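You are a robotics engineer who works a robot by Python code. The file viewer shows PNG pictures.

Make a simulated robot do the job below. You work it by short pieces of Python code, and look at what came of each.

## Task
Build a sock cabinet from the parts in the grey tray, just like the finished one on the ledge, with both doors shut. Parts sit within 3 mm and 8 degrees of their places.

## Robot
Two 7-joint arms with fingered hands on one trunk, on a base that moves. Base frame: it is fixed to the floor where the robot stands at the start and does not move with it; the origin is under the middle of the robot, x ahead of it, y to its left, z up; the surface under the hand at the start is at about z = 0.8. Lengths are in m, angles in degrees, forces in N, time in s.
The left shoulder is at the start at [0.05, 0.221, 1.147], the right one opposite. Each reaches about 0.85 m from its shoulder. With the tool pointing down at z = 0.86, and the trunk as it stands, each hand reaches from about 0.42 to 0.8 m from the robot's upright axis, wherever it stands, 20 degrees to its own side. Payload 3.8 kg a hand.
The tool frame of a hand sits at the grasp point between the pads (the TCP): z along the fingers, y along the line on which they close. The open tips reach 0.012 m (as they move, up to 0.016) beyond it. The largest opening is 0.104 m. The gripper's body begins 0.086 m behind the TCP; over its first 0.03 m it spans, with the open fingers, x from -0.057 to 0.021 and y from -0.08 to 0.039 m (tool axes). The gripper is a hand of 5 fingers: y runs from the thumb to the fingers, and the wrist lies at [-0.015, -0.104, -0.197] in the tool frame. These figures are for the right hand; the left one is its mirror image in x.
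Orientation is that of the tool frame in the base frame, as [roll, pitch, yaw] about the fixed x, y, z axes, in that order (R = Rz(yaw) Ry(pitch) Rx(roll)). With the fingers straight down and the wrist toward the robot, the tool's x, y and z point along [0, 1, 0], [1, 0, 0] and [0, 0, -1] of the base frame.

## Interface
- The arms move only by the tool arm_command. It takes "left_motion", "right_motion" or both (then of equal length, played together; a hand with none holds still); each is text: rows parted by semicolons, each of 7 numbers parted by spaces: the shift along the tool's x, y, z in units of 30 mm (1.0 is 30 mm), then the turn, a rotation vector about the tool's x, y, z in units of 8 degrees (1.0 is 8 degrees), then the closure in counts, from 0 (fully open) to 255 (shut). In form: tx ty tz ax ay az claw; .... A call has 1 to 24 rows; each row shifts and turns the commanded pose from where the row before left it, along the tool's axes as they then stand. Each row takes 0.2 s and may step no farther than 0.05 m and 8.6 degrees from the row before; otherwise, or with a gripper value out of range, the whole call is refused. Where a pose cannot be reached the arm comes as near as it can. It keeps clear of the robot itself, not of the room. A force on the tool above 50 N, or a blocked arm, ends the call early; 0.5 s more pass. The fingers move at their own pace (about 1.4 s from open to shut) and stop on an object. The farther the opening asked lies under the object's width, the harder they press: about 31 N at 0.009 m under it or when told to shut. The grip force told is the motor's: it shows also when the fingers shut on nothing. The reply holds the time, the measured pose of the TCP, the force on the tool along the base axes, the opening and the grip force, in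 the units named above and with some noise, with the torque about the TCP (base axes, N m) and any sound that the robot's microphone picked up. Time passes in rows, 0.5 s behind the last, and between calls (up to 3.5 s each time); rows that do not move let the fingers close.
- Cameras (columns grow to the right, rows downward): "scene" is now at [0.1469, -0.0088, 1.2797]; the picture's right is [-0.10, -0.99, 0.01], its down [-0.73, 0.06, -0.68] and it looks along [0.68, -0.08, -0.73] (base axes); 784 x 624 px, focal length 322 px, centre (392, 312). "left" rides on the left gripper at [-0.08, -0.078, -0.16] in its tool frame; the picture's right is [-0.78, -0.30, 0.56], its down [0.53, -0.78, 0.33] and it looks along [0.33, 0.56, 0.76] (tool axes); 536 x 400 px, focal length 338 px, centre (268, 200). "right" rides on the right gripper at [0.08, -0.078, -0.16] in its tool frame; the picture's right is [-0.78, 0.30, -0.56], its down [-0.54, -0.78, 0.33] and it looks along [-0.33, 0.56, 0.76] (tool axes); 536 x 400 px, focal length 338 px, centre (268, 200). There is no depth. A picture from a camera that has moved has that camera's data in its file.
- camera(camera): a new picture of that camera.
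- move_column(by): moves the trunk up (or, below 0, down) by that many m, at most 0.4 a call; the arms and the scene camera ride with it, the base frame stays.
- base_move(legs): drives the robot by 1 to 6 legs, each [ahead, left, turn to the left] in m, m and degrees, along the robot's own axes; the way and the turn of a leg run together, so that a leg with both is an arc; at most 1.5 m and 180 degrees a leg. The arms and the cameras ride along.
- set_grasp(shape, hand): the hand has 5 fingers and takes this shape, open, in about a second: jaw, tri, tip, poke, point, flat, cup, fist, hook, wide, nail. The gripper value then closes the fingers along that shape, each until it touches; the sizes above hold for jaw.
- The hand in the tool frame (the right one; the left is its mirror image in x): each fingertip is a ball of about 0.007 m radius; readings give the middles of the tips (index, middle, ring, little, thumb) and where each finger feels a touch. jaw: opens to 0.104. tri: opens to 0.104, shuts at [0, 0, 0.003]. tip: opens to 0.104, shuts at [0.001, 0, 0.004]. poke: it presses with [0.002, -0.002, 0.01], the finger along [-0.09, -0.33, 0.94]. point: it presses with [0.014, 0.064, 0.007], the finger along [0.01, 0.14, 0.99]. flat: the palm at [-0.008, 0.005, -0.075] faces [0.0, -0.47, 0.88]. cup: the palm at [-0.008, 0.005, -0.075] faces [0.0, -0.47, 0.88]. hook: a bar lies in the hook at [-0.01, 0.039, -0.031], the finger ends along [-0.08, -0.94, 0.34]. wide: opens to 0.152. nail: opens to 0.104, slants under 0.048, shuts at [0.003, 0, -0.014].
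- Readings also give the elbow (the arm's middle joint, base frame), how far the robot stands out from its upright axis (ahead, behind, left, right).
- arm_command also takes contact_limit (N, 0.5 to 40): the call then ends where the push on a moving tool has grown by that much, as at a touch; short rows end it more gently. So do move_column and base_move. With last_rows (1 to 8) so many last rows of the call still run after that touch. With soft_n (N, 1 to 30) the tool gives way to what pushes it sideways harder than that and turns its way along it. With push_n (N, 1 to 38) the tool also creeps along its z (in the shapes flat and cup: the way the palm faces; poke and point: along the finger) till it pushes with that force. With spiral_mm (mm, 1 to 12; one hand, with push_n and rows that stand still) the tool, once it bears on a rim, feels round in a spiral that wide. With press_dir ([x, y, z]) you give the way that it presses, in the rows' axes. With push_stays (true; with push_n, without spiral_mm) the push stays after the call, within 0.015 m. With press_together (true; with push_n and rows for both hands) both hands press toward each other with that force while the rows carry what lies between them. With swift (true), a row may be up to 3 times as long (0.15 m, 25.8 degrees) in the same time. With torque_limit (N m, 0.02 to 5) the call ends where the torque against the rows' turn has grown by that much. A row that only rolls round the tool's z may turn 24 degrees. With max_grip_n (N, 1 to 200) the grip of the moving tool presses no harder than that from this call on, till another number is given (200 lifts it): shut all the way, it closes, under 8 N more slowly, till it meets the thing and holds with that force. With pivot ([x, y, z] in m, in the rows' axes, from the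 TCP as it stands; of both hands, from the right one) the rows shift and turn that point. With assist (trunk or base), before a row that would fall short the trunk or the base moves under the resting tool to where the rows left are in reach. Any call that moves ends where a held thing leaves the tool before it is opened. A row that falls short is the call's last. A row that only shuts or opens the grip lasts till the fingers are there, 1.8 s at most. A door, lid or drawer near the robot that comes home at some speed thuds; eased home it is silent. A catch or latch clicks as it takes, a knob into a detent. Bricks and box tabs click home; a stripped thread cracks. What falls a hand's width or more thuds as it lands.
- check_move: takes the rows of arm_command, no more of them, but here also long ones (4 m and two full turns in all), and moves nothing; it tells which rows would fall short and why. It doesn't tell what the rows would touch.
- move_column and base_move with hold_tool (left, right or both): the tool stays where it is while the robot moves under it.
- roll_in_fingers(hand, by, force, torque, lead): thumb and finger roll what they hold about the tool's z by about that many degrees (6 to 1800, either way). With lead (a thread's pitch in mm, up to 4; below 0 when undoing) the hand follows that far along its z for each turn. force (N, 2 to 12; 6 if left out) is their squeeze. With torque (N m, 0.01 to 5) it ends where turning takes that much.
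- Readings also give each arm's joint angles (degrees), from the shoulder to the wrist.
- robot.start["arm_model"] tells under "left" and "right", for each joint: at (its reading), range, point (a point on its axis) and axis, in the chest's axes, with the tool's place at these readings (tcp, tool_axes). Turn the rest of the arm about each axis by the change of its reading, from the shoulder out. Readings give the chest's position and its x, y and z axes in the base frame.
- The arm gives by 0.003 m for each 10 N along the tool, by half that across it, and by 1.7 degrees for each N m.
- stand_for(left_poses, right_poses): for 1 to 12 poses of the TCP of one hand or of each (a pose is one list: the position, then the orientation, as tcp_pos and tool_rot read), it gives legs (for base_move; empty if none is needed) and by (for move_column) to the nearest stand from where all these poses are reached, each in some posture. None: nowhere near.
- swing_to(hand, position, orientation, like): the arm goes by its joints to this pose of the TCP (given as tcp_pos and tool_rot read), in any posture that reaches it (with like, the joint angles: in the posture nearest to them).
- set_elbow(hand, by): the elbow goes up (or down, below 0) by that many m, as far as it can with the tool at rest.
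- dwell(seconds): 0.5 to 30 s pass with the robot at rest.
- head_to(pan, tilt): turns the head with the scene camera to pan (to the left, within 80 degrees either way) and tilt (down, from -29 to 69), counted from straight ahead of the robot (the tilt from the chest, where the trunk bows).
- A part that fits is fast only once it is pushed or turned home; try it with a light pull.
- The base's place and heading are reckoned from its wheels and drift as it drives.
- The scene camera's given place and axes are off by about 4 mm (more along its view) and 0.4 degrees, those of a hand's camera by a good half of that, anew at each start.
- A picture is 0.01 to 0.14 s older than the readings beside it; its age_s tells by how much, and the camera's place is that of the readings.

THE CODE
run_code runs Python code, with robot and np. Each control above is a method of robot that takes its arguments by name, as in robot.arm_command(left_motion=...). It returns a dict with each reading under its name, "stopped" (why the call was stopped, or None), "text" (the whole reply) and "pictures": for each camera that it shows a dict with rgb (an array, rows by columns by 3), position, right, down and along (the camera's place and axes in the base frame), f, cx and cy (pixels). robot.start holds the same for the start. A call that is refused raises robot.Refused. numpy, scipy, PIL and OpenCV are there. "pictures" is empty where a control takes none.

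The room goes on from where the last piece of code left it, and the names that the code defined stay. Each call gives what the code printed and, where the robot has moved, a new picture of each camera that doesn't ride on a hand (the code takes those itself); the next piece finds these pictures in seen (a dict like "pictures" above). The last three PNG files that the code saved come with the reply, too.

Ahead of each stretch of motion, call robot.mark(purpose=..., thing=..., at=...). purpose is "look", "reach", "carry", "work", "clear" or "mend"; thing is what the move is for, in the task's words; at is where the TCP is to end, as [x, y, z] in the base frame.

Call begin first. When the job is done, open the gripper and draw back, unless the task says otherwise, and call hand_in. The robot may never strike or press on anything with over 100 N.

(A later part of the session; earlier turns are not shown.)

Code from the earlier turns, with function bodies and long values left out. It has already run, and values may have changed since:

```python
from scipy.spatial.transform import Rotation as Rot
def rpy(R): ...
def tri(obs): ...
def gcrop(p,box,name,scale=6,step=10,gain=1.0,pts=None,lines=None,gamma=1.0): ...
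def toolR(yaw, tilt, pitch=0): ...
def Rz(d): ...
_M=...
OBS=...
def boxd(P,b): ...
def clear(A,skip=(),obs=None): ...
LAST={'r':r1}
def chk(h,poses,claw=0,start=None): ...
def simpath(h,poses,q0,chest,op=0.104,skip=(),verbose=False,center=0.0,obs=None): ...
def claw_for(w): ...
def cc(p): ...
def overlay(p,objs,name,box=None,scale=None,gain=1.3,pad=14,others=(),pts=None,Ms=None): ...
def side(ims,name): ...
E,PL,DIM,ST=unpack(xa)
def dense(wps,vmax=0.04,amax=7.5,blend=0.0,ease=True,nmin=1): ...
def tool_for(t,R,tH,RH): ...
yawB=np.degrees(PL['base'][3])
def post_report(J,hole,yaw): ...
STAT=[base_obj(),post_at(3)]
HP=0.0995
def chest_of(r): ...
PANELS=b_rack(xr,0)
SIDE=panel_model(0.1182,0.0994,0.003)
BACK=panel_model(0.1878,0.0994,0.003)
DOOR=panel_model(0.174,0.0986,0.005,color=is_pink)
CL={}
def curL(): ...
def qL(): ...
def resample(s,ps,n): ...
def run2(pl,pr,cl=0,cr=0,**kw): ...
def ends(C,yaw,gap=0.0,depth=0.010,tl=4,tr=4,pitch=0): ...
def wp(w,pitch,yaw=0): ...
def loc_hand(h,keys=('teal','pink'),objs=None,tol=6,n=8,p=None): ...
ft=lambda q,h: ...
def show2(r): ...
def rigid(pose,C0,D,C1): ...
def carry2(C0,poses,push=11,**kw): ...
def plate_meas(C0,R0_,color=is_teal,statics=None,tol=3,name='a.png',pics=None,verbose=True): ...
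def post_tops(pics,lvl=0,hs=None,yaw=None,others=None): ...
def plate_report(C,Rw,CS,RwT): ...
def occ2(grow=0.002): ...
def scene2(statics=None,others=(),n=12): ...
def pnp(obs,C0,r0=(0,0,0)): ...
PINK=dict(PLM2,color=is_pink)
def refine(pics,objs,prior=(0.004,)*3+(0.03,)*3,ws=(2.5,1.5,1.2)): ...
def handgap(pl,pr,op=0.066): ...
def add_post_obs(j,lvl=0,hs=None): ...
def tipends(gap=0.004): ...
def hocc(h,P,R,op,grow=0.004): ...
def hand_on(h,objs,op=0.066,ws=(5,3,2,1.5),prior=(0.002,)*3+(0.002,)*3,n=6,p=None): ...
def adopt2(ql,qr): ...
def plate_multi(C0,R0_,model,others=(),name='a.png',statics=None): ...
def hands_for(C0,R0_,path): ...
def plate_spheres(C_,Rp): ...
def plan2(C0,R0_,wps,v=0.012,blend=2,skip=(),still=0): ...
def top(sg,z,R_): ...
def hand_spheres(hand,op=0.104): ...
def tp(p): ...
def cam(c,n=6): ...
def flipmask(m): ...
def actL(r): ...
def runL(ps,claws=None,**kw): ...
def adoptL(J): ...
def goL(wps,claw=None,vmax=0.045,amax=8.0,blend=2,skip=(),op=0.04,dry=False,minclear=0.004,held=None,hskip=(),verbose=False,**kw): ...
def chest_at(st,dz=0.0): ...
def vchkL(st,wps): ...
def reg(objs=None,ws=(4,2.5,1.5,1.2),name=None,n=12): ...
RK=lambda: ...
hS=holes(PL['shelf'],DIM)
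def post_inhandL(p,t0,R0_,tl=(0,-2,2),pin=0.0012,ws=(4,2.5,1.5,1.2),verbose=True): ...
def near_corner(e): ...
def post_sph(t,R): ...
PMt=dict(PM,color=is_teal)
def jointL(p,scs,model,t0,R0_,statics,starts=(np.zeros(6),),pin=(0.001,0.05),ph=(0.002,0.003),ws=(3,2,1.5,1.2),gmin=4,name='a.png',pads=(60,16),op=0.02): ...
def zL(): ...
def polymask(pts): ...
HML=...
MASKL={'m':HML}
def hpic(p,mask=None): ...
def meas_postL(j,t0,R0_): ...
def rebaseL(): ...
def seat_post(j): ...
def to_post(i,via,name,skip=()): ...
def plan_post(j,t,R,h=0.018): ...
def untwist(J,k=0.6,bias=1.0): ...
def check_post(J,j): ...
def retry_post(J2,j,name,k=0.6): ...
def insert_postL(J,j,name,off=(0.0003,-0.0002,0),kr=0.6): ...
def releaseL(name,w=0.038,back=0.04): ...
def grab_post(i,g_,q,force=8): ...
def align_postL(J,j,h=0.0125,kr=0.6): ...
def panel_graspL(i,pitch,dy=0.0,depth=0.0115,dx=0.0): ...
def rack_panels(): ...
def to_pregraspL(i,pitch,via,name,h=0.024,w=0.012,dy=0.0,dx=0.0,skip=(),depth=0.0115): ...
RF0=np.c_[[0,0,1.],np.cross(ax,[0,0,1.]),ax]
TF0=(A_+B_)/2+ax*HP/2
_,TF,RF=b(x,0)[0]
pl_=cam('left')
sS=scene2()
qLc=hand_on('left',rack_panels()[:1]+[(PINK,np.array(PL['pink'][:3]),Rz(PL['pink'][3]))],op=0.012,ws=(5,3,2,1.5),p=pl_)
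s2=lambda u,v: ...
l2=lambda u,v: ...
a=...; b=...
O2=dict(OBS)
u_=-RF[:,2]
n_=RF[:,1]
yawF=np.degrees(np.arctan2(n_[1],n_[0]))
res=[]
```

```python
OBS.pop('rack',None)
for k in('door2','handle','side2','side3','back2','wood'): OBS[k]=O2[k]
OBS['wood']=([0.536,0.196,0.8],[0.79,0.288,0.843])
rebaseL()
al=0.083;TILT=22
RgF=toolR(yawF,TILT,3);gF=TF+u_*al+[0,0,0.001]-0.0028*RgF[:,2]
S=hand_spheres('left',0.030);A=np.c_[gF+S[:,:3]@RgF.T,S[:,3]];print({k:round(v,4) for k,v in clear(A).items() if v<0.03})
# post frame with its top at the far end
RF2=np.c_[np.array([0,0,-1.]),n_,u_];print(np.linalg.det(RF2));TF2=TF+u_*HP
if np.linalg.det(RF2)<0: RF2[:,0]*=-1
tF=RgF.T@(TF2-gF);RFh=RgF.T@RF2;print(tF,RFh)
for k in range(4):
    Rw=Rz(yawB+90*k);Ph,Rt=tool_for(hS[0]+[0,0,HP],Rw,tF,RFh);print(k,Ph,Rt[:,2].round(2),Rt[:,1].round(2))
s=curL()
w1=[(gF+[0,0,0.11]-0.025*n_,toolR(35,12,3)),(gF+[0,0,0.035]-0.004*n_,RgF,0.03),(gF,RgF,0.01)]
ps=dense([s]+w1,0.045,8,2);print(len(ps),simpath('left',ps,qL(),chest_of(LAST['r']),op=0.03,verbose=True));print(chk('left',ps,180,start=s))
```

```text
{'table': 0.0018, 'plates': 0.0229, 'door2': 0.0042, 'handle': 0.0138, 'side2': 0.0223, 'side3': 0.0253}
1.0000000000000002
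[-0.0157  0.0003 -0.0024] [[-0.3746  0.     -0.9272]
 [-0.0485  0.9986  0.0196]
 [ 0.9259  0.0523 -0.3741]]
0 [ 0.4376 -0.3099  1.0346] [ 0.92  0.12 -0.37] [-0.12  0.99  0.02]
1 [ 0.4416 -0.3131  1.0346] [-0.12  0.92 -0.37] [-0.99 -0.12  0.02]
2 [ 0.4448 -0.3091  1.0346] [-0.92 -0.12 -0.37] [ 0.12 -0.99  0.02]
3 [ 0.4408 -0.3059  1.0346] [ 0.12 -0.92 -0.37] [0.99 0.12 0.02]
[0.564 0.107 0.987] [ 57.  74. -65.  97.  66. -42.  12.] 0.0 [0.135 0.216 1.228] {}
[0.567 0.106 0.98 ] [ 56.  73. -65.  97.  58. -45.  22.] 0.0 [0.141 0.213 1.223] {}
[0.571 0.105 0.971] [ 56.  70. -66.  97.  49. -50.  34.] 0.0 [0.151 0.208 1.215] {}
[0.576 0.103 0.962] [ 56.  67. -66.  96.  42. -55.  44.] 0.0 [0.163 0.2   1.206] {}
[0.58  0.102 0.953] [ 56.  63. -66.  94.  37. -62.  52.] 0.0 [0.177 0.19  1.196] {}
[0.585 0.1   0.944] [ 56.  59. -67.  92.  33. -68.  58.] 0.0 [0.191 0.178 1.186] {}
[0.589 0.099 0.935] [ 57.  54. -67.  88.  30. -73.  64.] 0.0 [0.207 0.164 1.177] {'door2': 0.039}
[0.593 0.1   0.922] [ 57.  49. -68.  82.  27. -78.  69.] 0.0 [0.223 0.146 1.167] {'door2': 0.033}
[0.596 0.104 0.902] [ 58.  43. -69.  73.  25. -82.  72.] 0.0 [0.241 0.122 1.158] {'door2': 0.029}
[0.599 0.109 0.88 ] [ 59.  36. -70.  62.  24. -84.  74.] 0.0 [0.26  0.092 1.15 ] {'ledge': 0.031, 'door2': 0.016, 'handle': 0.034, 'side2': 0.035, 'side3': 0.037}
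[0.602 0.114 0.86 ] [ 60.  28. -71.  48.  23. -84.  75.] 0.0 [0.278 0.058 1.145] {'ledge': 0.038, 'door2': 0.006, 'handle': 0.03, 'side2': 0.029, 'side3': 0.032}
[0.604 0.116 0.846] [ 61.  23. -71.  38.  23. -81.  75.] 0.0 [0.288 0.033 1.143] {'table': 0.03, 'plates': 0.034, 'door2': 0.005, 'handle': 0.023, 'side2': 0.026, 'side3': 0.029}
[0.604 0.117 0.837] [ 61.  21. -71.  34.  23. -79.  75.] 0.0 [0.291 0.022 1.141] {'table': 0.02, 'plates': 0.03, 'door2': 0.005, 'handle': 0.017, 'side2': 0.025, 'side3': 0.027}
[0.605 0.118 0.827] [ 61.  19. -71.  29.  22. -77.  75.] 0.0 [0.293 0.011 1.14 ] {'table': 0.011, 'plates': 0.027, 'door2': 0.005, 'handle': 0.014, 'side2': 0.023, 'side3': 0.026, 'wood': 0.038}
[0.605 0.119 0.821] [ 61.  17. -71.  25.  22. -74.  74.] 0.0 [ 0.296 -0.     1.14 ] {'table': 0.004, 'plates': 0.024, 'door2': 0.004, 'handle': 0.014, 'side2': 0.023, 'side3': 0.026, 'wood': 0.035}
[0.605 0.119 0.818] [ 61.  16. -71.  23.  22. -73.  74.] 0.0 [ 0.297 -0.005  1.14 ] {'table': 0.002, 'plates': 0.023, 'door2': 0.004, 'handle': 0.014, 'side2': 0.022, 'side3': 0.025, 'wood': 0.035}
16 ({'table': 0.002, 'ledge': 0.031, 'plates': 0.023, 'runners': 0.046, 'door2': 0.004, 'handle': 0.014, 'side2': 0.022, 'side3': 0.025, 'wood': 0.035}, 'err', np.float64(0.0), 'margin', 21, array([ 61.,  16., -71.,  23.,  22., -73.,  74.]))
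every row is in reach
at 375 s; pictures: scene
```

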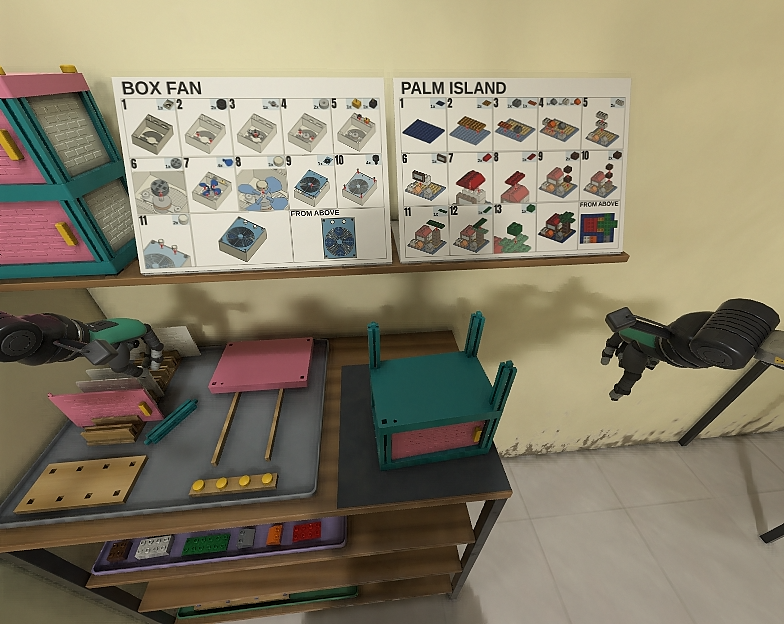

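```python
S=hand_spheres('left',0.028);A=np.c_[gF+S[:,:3]@RgF.T,S[:,3]];d=boxd(A[:,:3],OBS['door2'])-A[:,3];print(np.argsort(d)[:4],np.sort(d)[:4].round(4))
q_pick=np.array([61.,16,-71,23,22,-73,74])
RwP=Rz(yawB+270);PhF,RtF=tool_for(hS[0]+[0,0,HP],RwP,tF,RFh);print(PhF,rpy(RtF))
w2=[(gF+[0,0,0.012]-0.004*n_,RgF,0.008),(gF+[0,0,0.05]-0.03*n_,RgF,0.025),(np.array([0.53,0.02,0.97]),toolR(35,-15,3)),(np.array([0.46,-0.17,1.06]),toolR(8,-58,3)),(PhF+[0,0.012,0.03],RtF,0.03),(PhF+[0,0,0.02],RtF,0.012)]
ps2=dense([(gF,RgF)]+w2,0.04,8,2);print(len(ps2),simpath('left',ps2+[(PhF,RtF)],q_pick,chest_of(LAST['r']),op=0.02,verbose=True))
allp=ps[1::2]+ps2[1::2]+[(PhF,RtF)];print(len(allp),chk('left',allp,180,start=curL()))
```

```text
[17 18 19 12] [0.0042 0.0062 0.0105 0.0148]
[ 0.4408 -0.3059  1.0346] [177.      68.      94.0122]
[0.605 0.119 0.82 ] [ 61.  17. -71.  25.  22. -74.  74.] 0.0 [ 0.296 -0.     1.139] {'table': 0.003, 'plates': 0.023, 'door2': 0.004, 'handle': 0.014, 'side2': 0.023, 'side3': 0.029, 'wood': 0.038}
[0.604 0.117 0.826] [ 61.  19. -71.  30.  22. -77.  75.] 0.0 [0.292 0.012 1.139] {'table': 0.01, 'plates': 0.026, 'door2': 0.005, 'handle': 0.015, 'side2': 0.025, 'side3': 0.031}
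[0.6  0.11 0.84] [ 60.  23. -71.  39.  22. -82.  76.] 0.0 [0.286 0.031 1.139] {'table': 0.023, 'plates': 0.032, 'door2': 0.009, 'handle': 0.023, 'side2': 0.033, 'side3': 0.039}
[0.593 0.099 0.859] [ 60.  27. -70.  49.  23. -87.  78.] 0.0 [0.278 0.053 1.141] {'plates': 0.033, 'door2': 0.021, 'handle': 0.038}
[0.584 0.086 0.878] [ 58.  34. -69.  64.  24. -90.  80.] 0.0 [0.262 0.085 1.143] {'ledge': 0.034, 'plates': 0.04, 'door2': 0.033}
[0.573 0.073 0.896] [ 55.  42. -66.  78.  25. -89.  83.] 0.0 [0.238 0.119 1.147] {}
[0.563 0.06  0.915] [ 52.  49. -64.  90.  27. -86.  85.] 0.0 [0.213 0.147 1.154] {}
[0.552 0.047 0.933] [ 49.  56. -62. 100.  29. -81.  88.] 0.0 [0.188 0.17  1.164] {}
[0.541 0.033 0.951] [ 47.  62. -60. 108.  30. -74.  90.] 0.0 [0.164 0.189 1.176] {}
[0.53  0.016 0.969] [ 44.  68. -58. 115.  31. -67.  93.] 0.0 [0.143 0.204 1.19 ] {}
[ 0.519 -0.009  0.984] [ 42.  72. -56. 120.  33. -60.  96.] 0.0 [0.128 0.212 1.201] {}
[ 0.508 -0.039  0.998] [ 40.  75. -56. 124.  34. -53.  98.] 0.0 [0.117 0.217 1.21 ] {}
[ 0.497 -0.069  1.012] [ 39.  77. -55. 127.  35. -45. 101.] 0.0 [0.109 0.221 1.216] {}
[ 0.486 -0.098  1.026] [ 37.  78. -54. 129.  34. -38. 103.] 0.0 [0.104 0.223 1.219] {}
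[ 0.475 -0.128  1.04 ] [ 35.  78. -54. 130.  32. -30. 107.] 0.0 [0.102 0.223 1.218] {}
[ 0.465 -0.158  1.053] [ 33.  77. -53. 131.  28. -24. 111.] 0.0 [0.103 0.221 1.211] {}
[ 0.458 -0.187  1.06 ] [ 31.  73. -53. 132.  24. -23. 114.] 0.0 [0.109 0.215 1.194] {}
[ 0.453 -0.216  1.062] [ 30.  68. -52. 132.  20. -25. 115.] 0.0 [0.119 0.205 1.171] {}
[ 0.448 -0.246  1.063] [ 29.  63. -53. 132.  17. -27. 116.] 0.0 [0.128 0.191 1.147] {}
[ 0.444 -0.274  1.064] [ 28.  57. -53. 131.  14. -28. 116.] 0.0 [0.136 0.174 1.124] {}
[ 0.441 -0.295  1.061] [ 27.  53. -54. 130.  11. -29. 116.] 0.0 [0.141 0.16  1.107] {}
[ 0.441 -0.304  1.057] [ 26.  50. -54. 129.  10. -29. 116.] 0.0 [0.143 0.152 1.099] {}
[ 0.441 -0.306  1.055] [ 26.  50. -54. 128.   9. -29. 116.] 0.0 [0.143 0.15  1.097] {}
[ 0.441 -0.306  1.035] [ 24.  49. -55. 126.   6. -27. 116.] 0.0 [0.137 0.147 1.089] {}
23 ({'table': 0.003, 'ledge': 0.034, 'plates': 0.023, 'runners': 0.048, 'door2': 0.004, 'handle': 0.014, 'side2': 0.023, 'side3': 0.029, 'wood': 0.038}, 'err', np.float64(0.0), 'margin', 12, array([ 24.,  49., -55., 126.,   6., -27., 116.]))
20 every row is in reach
at 375 s; pictures: scene
```

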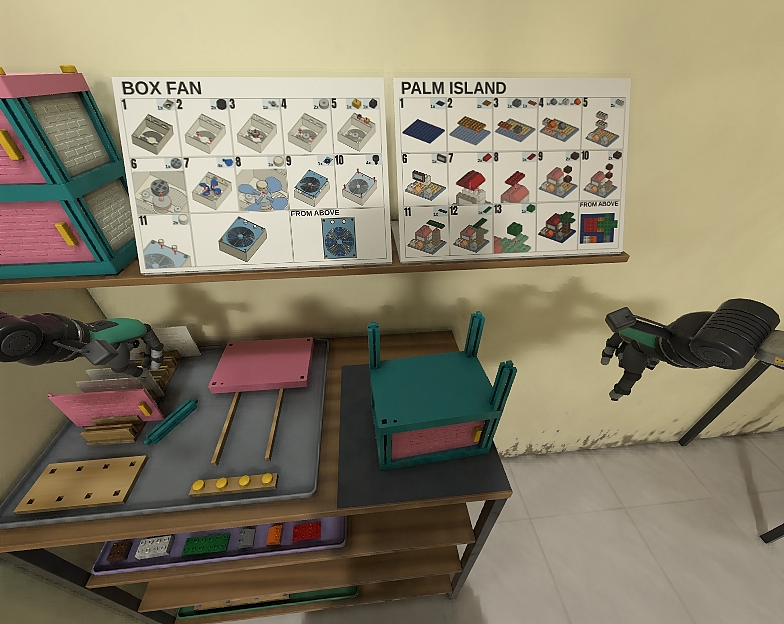

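```python
RgF=toolR(yawF,24,4);gF=TF+u_*al+[0,0,0.001]-0.0028*RgF[:,2]
S=hand_spheres('left',0.028);A=np.c_[gF+S[:,:3]@RgF.T,S[:,3]];print({k:round(v,4) for k,v in clear(A).items() if v<0.03})
robot.mark(purpose="mend",thing="fallen front left post in the grey tray",at=[float(v) for v in gF])
r=goL([(gF+[0,0,0.115]-0.03*n_,toolR(38,14,3)),(gF+[0,0,0.06]-0.016*n_,RgF,0.03),(gF+[0,0,0.028]-0.008*n_,RgF,0.02)],claw=claw_for(0.029),op=0.03,blend=1.5)
objs=[(PMt,TF,RF),PANELS[1],(PINK,np.array(PL['pink'][:3]),Rz(PL['pink'][3]))]
q=hand_on('left',objs,op=0.03,ws=(6,3,2,1.5));print('pre',((q['tool'][0]-gF)*1000).round(1),np.degrees(Rot.from_matrix(RgF.T@q['tool'][1]).as_rotvec()).round(2),r['left_fingertips'])
overlay(q,objs,'a.png',box=(0,0,536,400),scale=2.2,gain=1,pts=ft(q,'left'))
s=cam('scene');gcrop(cc(s),(60,300,260,460),'b.png',scale=5,gain=1.3)
```

```text
{'table': 0.0018, 'plates': 0.0218, 'door2': 0.0065, 'handle': 0.0161, 'side2': 0.0249, 'side3': 0.0266}
t 377.8 stop None | left [0.6018, 0.1165, 0.8454] [176.0, -24.0, 149.5] F [-0.6, 0.8, 0.1] w 0.0292 g 0.0 q [60.4, 21.9, -70.3, 37.6, 20.2, -83.0, 75.0]
left delta [-1.7 -2.3  2. ] [ 0.1   0.06 -0.12] 603 0.28
pre [-4.4 -8.5 28.2] [-0.19 -0.07  0.19] [[-0.008, 0.0208, 0.0049], [0.0086, 0.0226, 0.0042], [0.0258, -0.0074, -0.0543], [0.0366, -0.0066, -0.0626], [-0.0001, -0.0231, 0.0026]]
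at 378 s; pictures: scene, a.png, b.png
```

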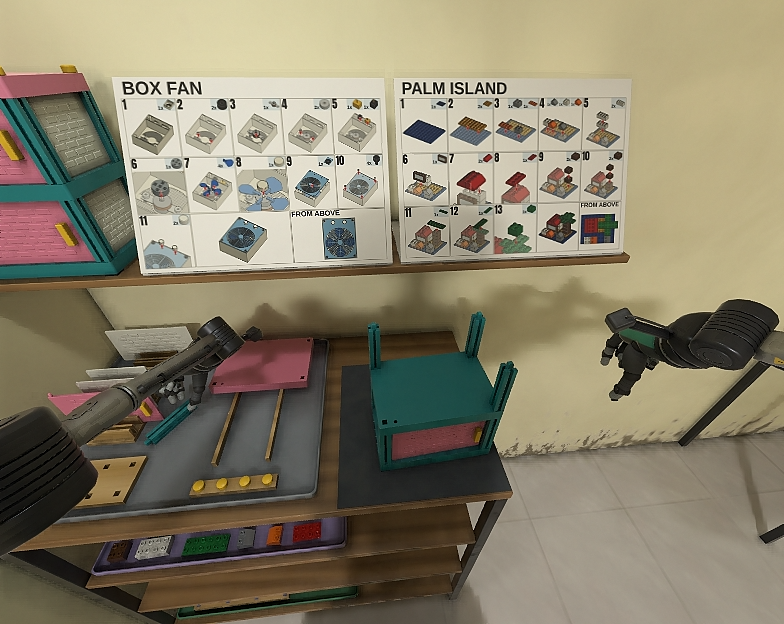

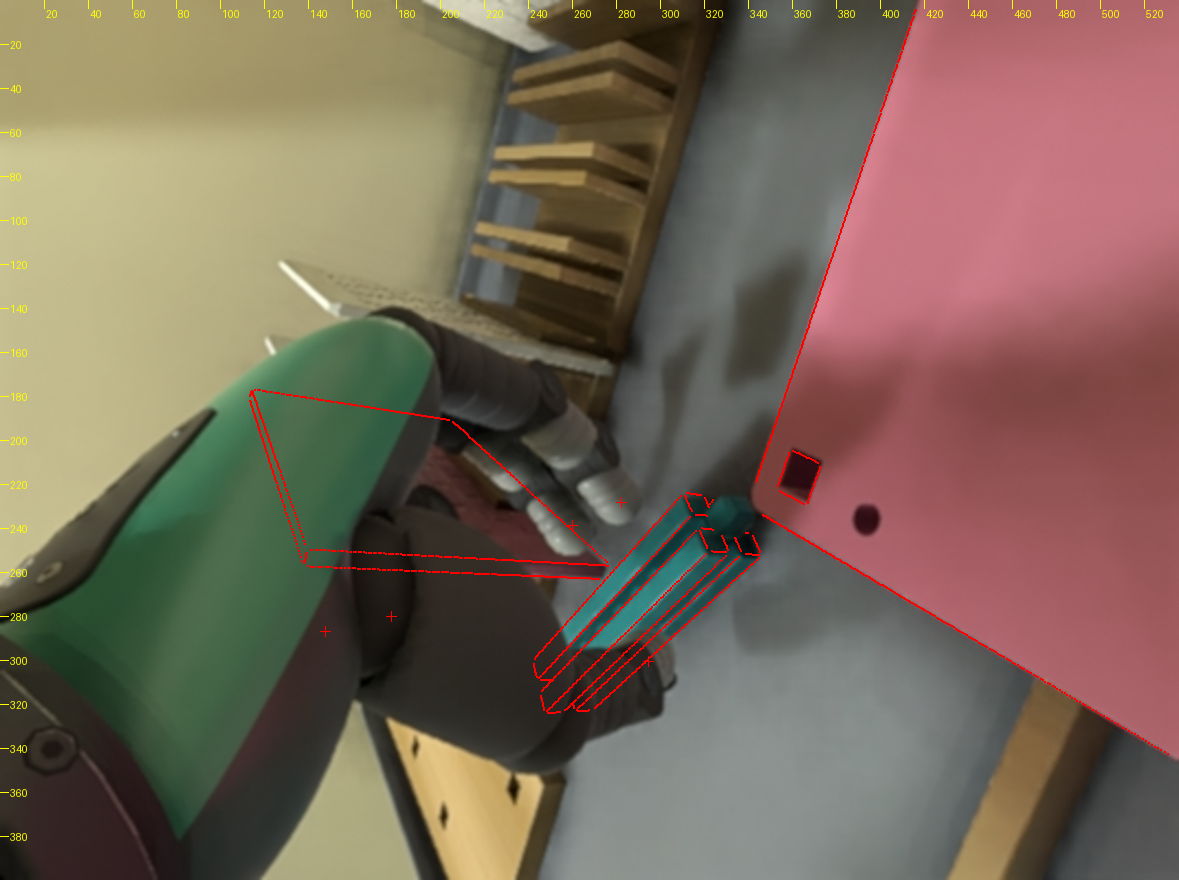

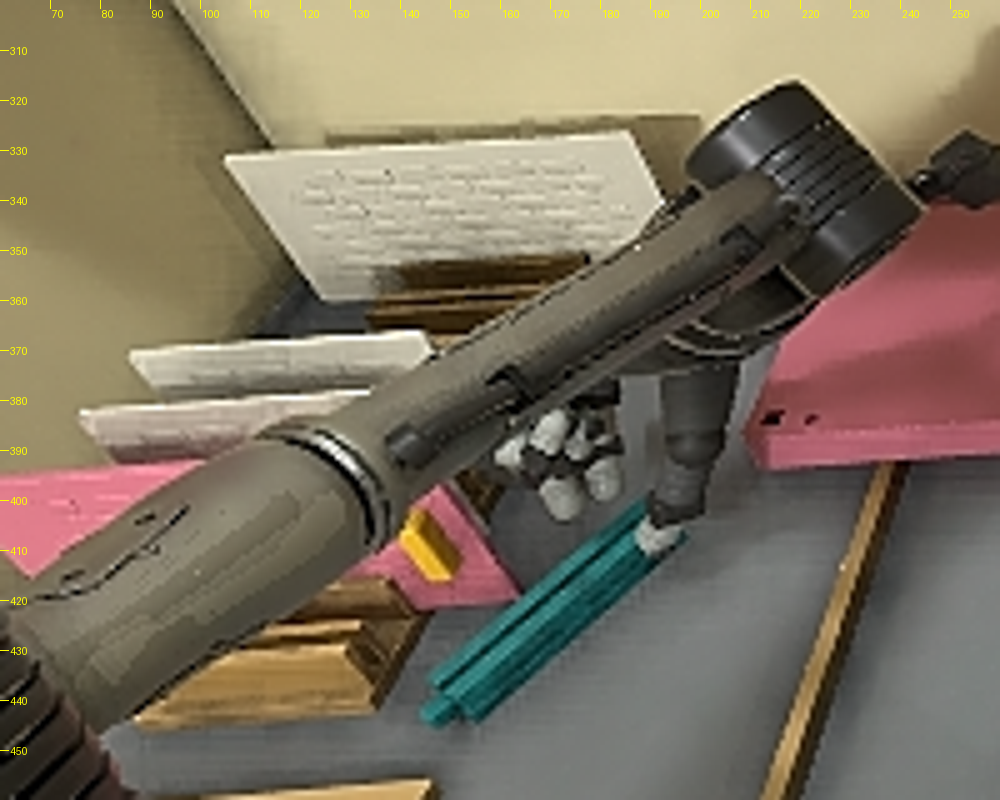

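```python
tipsL=np.array([r['left_fingertips'][j] for j in(0,1,4)])
g2=gF+[0,0,0.0005]+0.0003*n_
W_=g2+tipsL@RgF.T-TF;print(np.c_[W_@u_,W_@n_,W_[:,2]].round(4))
CL['p'],CL['R']=q['tool'][0].copy(),q['tool'][1].copy()
ps=dense([curL(),(g2+[0,0,0.019]-0.001*n_,RgF,0.008),(g2,RgF,0.005)],blend=0,ease=False)
r=runL(ps,contact_limit=2.5)
q=hand_on('left',objs,op=0.03,ws=(4,2,1.5));W_=ft(q,'left')[[0,1,4]]-TF;print(np.c_[W_@u_,W_@n_,W_[:,2]].round(4))
overlay(q,objs,'a.png',box=(150,120,420,400),scale=3.5,gain=1.2,pts=ft(q,'left'))
```

```text
[[ 0.09    0.0212 -0.0023]
 [ 0.0752  0.0229  0.0052]
 [ 0.0825 -0.0228  0.0002]]
t 379.9 stop stopped in row 6 (left hand): the force on the tool changed by as much as was asked; the commanded pose now lies on the row's line, as far along as the tool got | left [0.6059, 0.1273, 0.8187] [175.8, -24.0, 150.0] F [-0.8, 0.7, 2.3] w 0.0277 g 0.1 q [62.6, 10.4, -70.2, 13.2, 19.5, -70.7, 72.2]
    left_touch: [[-0.0128, 0.0206, 0.0117], -, -, -, -]
left delta [-0.8 -1.2  0.4] [ 0.11  0.05 -0.11] 519 0.25
[[ 0.0892  0.0232 -0.0004]
 [ 0.0731  0.024   0.0066]
 [ 0.0807 -0.0216  0.0014]]
at 380 s; pictures: scene, a.png
```

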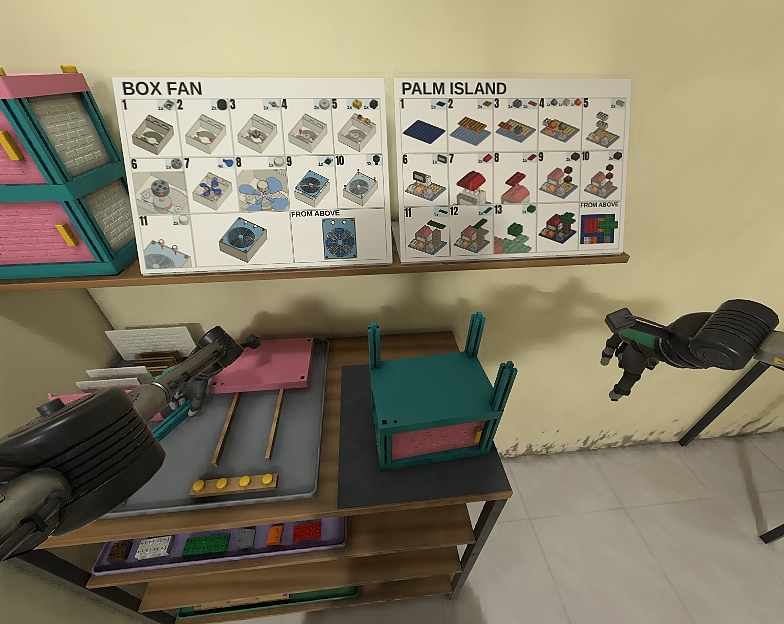

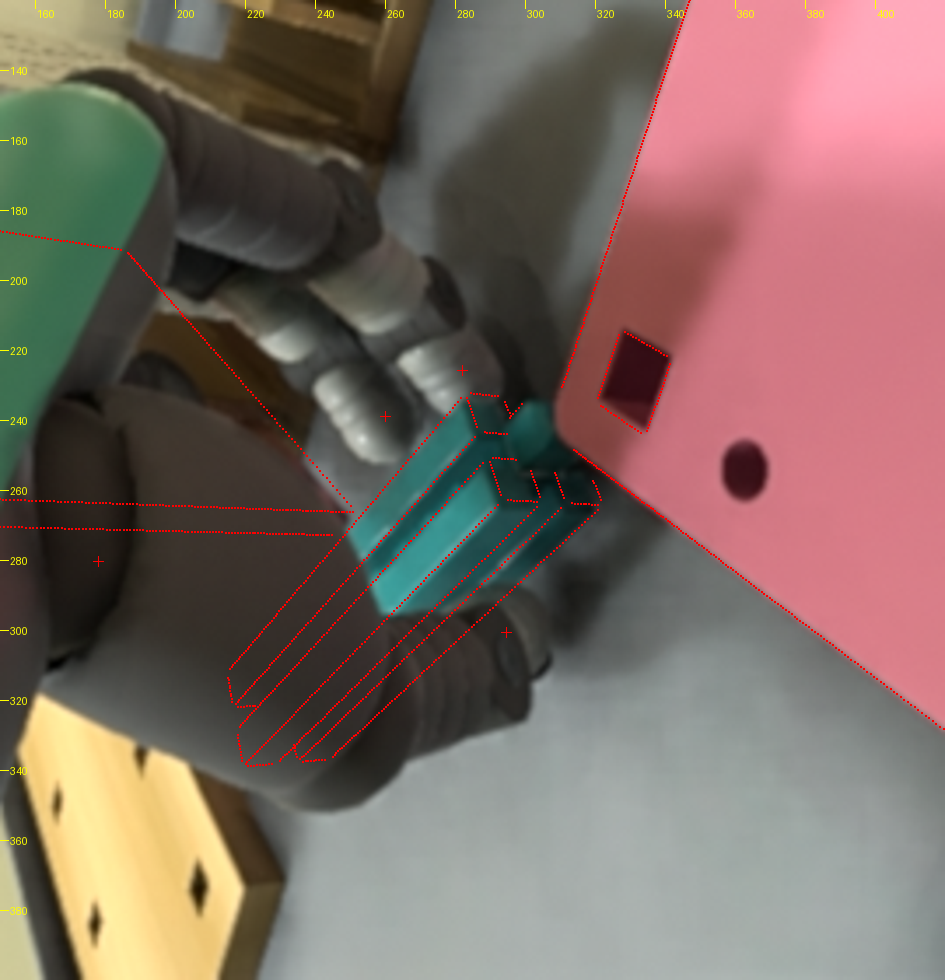

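```python
CL['p'],CL['R']=q['tool'][0].copy(),q['tool'][1].copy()
P,R=curL()
r=runL([(P+0.0008*u_-0.0005*n_,R)]*3,255,max_grip_n=8);print(r['left_fingertips'])
q=hand_on('left',objs[2:],op=0.02,ws=(3,2,1.5));W_=ft(q,'left')[[0,1,4]]-TF;print(np.c_[W_@u_,W_@n_,W_[:,2]].round(4))
overlay(q,objs,'a.png',box=(150,120,420,400),scale=3.5,gain=1.2,pts=ft(q,'left'))
```

```text
t 381.4 stop None | left [0.6055, 0.1262, 0.8185] [176.0, -24.0, 149.9] F [0.4, 0.0, 2.0] w 0.0162 g 6.6 q [62.5, 10.7, -70.2, 14.0, 19.5, -71.2, 72.3]
    left_mean force: [0.34, 0.13, 2.24] | left_touch: [[-0.0098, 0.0091, 0.0066], [0.0086, 0.0092, 0.0033], -, -, [-0.0003, -0.0124, 0.0022]]
[[-0.0096, 0.0127, 0.0039], [0.0088, 0.014, 0.0037], [0.025, -0.0069, -0.0615], [0.0358, -0.0062, -0.0672], [0.0004, -0.0171, 0.0032]]
left delta [-0.1 -1.3 -0.2] [ 0.01 -0.07  0.06] 157 0.12
[[ 0.0918  0.0152 -0.0026]
 [ 0.0751  0.0164  0.0051]
 [ 0.0823 -0.0146  0.0001]]
at 381 s; pictures: scene, a.png
```

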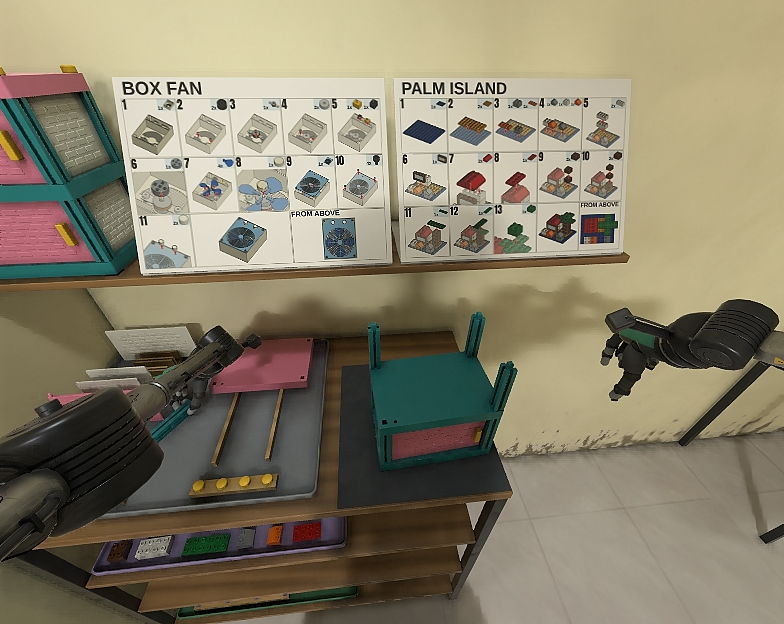

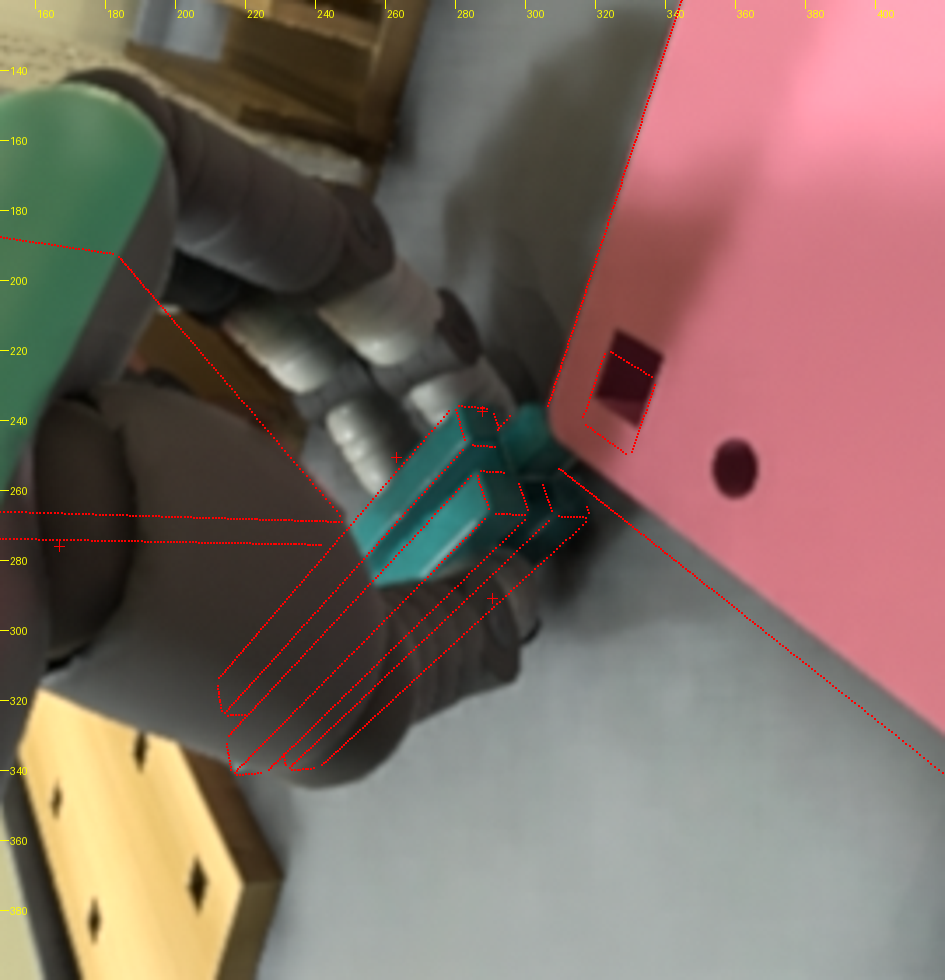

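```python
rebaseL();CL['p']=CL['p']+np.array([-0.0013,-0.0025,0.001]);P,R=curL();print(P-gF)
robot.mark(purpose="mend",thing="front left post of the upper storey",at=[float(v) for v in PhF])
ps=dense([curL(),(P+[0,0,0.012]-0.003*n_,RgF,0.006),(P+[0,0,0.05]-0.03*n_,RgF,0.02)],blend=1)
r=runL(ps,255);print(r['left_fingertips'])
p=cam('left');s=cam('scene')
tF=RgF.T@(TF2-P);RFh=RgF.T@RF2
qq=cc(p);qq['tool']=tp(p);Pt,Rt=qq['tool']
a=overlay(qq,[(PMt,Pt+Rt@tF,Rt@RFh)],None,box=(150,150,400,400),scale=3.4,gain=1.2);P1,R1_=curL()
b=overlay(cc(s),[(PMt,P1+R1_@tF,R1_@RFh)],None,box=(100,330,260,470),scale=6,gain=1.4);side([a,b],'a.png')
```

```text
[0.0003 0.0008 0.0016]
t 383.1 stop None | left [0.5915, 0.1004, 0.8671] [175.9, -23.9, 149.6] F [0.2, 0.4, 0.3] w 0.0161 g 5.9 q [59.1, 26.6, -68.5, 50.6, 19.6, -91.1, 76.6]
    left_touch: [[-0.0098, 0.0081, 0.0055], [0.0086, 0.0094, 0.0043], -, -, [0.0007, -0.0109, 0.0019]]
[[-0.0096, 0.0127, 0.0039], [0.0088, 0.014, 0.0037], [0.0251, -0.0043, -0.065], [0.0369, -0.0064, -0.0699], [0.0004, -0.0171, 0.0032]]
at 383 s; pictures: scene, a.png
```

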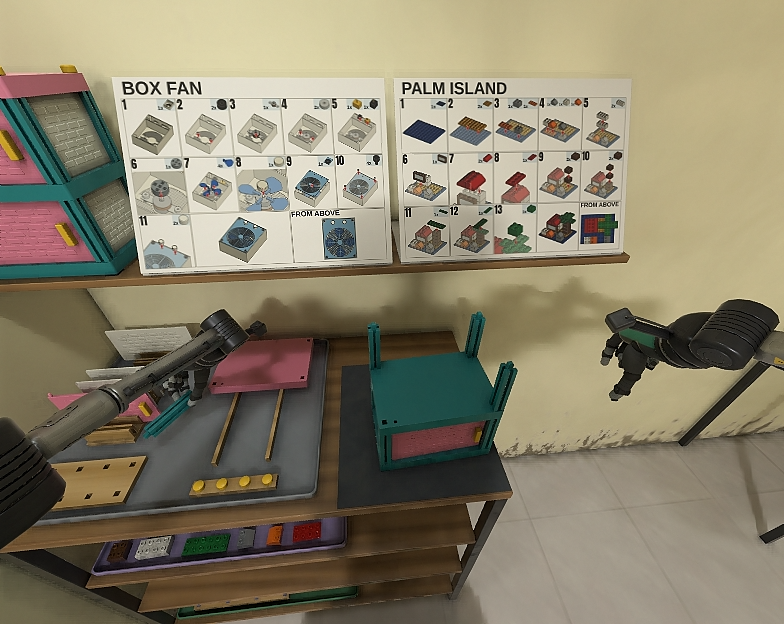

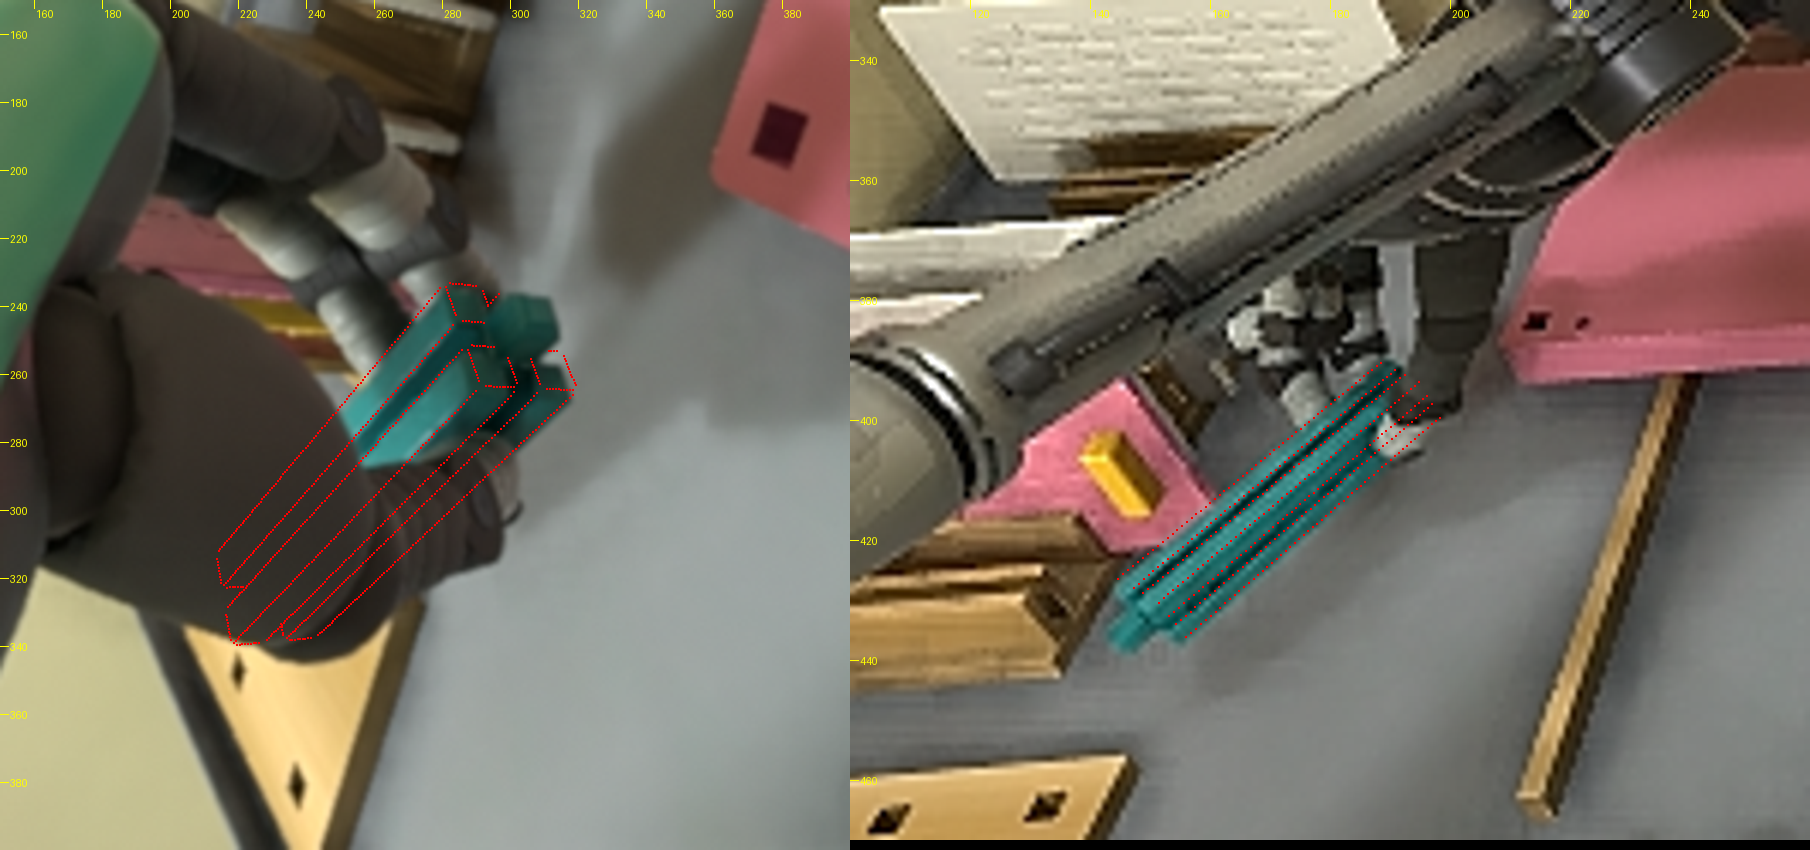

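```python
MASKL['m']=HML
tF=tF+np.array([0,-0.0008,0.0003])
PhF,RtF=tool_for(hS[0]+[0,0,HP],RwP,tF,RFh)
w2=[(np.array([0.53,0.02,0.97]),toolR(35,-15,4)),(np.array([0.46,-0.17,1.062]),toolR(8,-56,4)),(PhF+[0,0.014,0.032],RtF,0.03),(PhF+[0,0,0.022],RtF,0.012)]
r=goL(w2,255,vmax=0.04,op=0.02,held=post_sph(tF,RFh),hskip=('post0_0','peg0_0','shelf'))
print(r['left_fingertips'])
p=cam('left');s=cam('scene',12)
qq=cc(p);qq['tool']=tp(p);Pt,Rt=qq['tool']
a=overlay(qq,[(PMt,Pt+Rt@tF,Rt@RFh)]+STAT,None,box=(100,50,536,400),scale=2.4,gain=1.2);P1,R1_=curL()
b=overlay(cc(s),[(PMt,P1+R1_@tF,R1_@RFh)],None,box=(330,320,440,450),scale=6.5,gain=1.4);side([a,b],'a.png')
```

```text
t 387.4 stop None | left [0.4455, -0.2994, 1.0542] [176.7, 65.9, 95.2] F [-0.5, 0.3, -0.8] w 0.0142 g 5.5 q [26.1, 49.6, -54.2, 129.6, 9.2, -32.9, 114.9]
    left_touch: [[-0.009, 0.0079, 0.0058], [0.0092, 0.009, 0.0032], -, -, [-0.0002, -0.0109, 0.0034]]
[[-0.0096, 0.0127, 0.0039], [0.0088, 0.014, 0.0037], [0.0251, -0.0043, -0.065], [0.0369, -0.0064, -0.0699], [0.0004, -0.0171, 0.0032]]
at 387 s; pictures: scene, a.png
```

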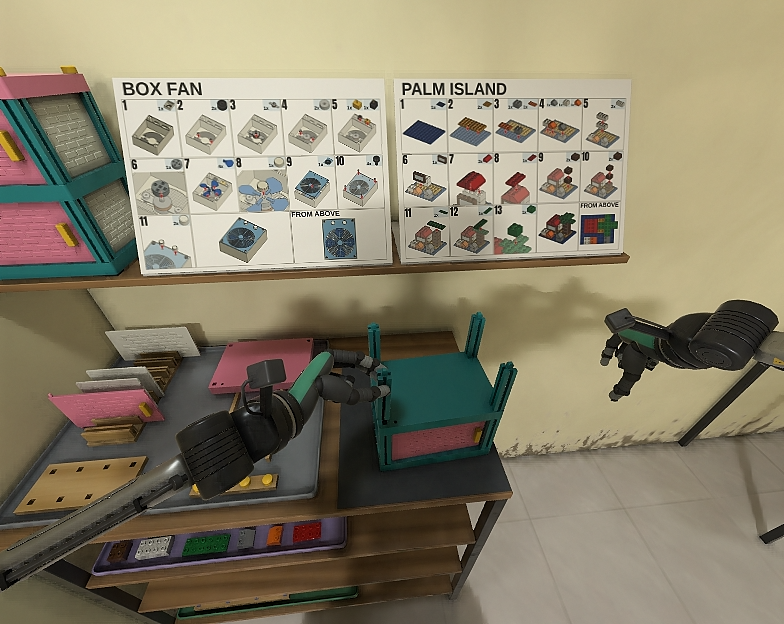

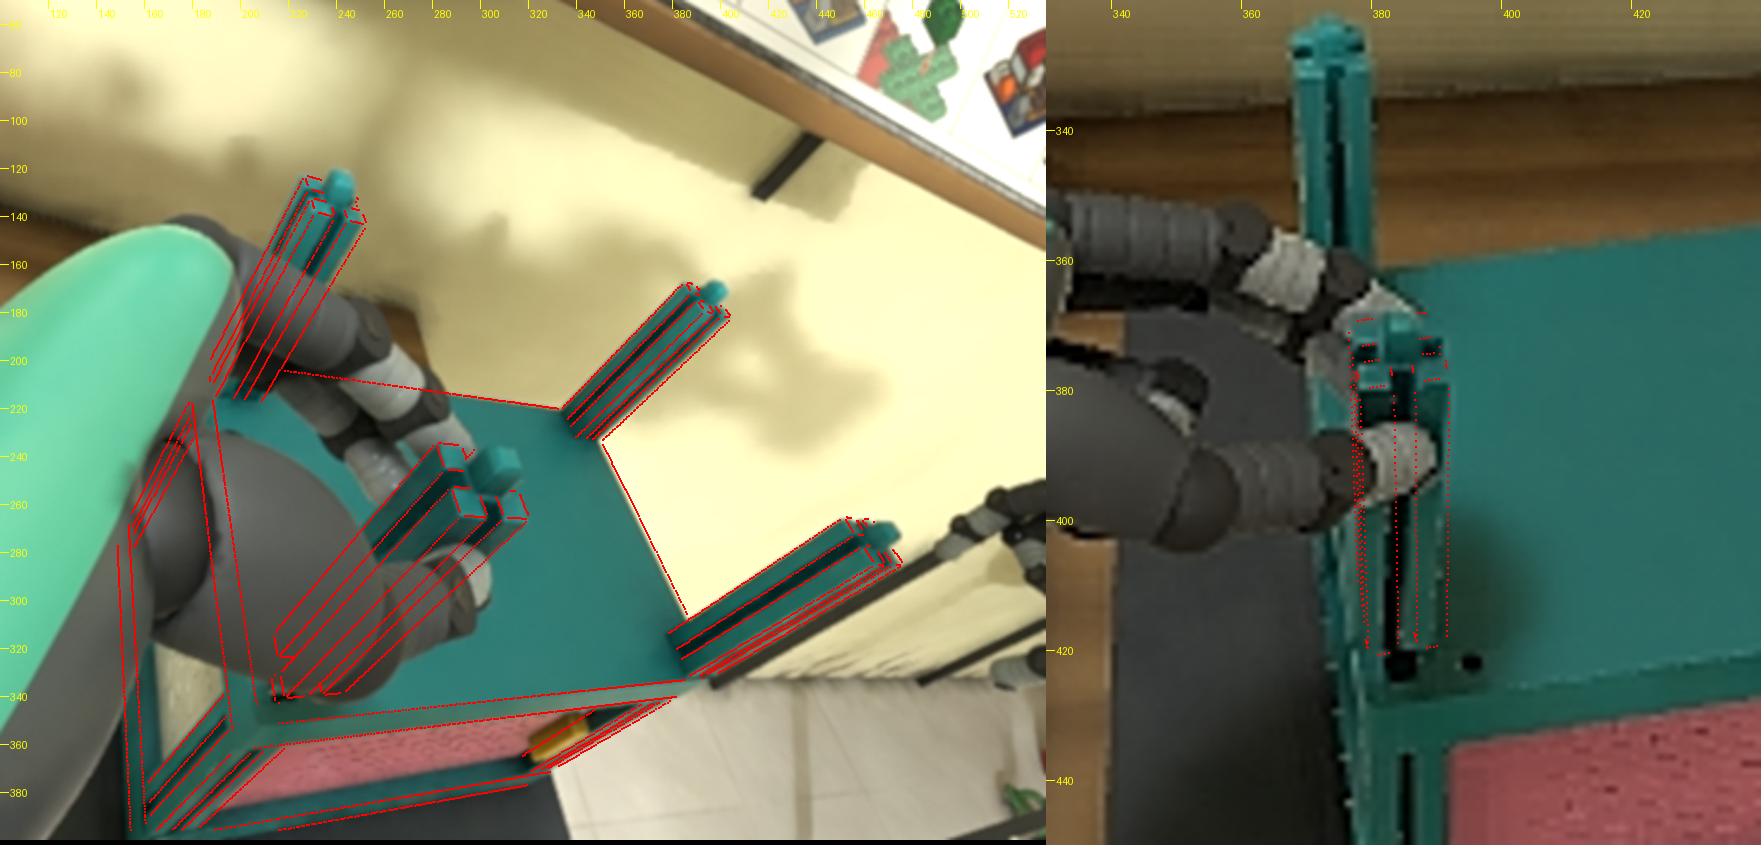

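```python
def meas_postL2(j,t0,R0_,pin=(0.0008,0.04)):
    p=cam('left',8);qq=hpic(p);Pt,Rt=qq['tool'];s=scene2(others=[(PMt,Pt+Rt@t0,Rt@R0_)],n=16)
    J=jointL(p,[s],PMt,t0,R0_,STAT,pin=pin,ws=(2.5,2,1.5,1.2),gmin=3);post_report(J,hS[j],yawB-90);print('sd',(J['info']['sd'][:3]*1000).round(2),np.degrees(J['info']['sd'][3:6]).round(2));return untwist(J)
J=meas_postL2(0,tF,RFh)
J=meas_postL2(0,J['t'],J['Rfit'])
s=J['pics'][1][0]
a=gcrop(s,(368,360,404,432),None,scale=12,gain=2.2,gamma=0.9)
tipc=[J['T']+J['Rw']@[a_*0.0098,b_*0.0098,-HP] for a_ in(-1,1) for b_ in(-1,1)]
b=gcrop(s,(368,360,404,432),None,scale=12,gain=2.2,gamma=0.9,pts=np.array(tipc+[hS[0]]));side([a,b],'b.png')
```

```text
scene [-0.2  0.4  0.3] [ 0.01 -0.03 -0.04] 1220 0.18
scores [2059] inhand [-0.0161 -0.0018 -0.0012] d [1.5 0.7 2.3] hand shift [1.4 0.4 1.1] [-0.01  0.12  0.07] n 3112 med 0.25
peg tip - hole mm [ 1.4  1.6 12.9] rot [ 1.01 -1.12 -2.15]
sd [0.32 0.24 0.42] [0.82 0.6  0.65]
scene [-0.2  0.4  0.3] [ 0.01 -0.03 -0.04] 1220 0.18
scores [2056] inhand [-0.0161 -0.0018 -0.0011] d [ 0.4 -0.   0.2] hand shift [1.4 0.4 1.2] [-0.01  0.13  0.07] n 3115 med 0.25
peg tip - hole mm [ 1.4  1.5 12.9] rot [ 1.   -1.17 -2.56]
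sd [0.32 0.23 0.42] [0.81 0.6  0.64]
at 387 s; pictures: a.png, b.png
```

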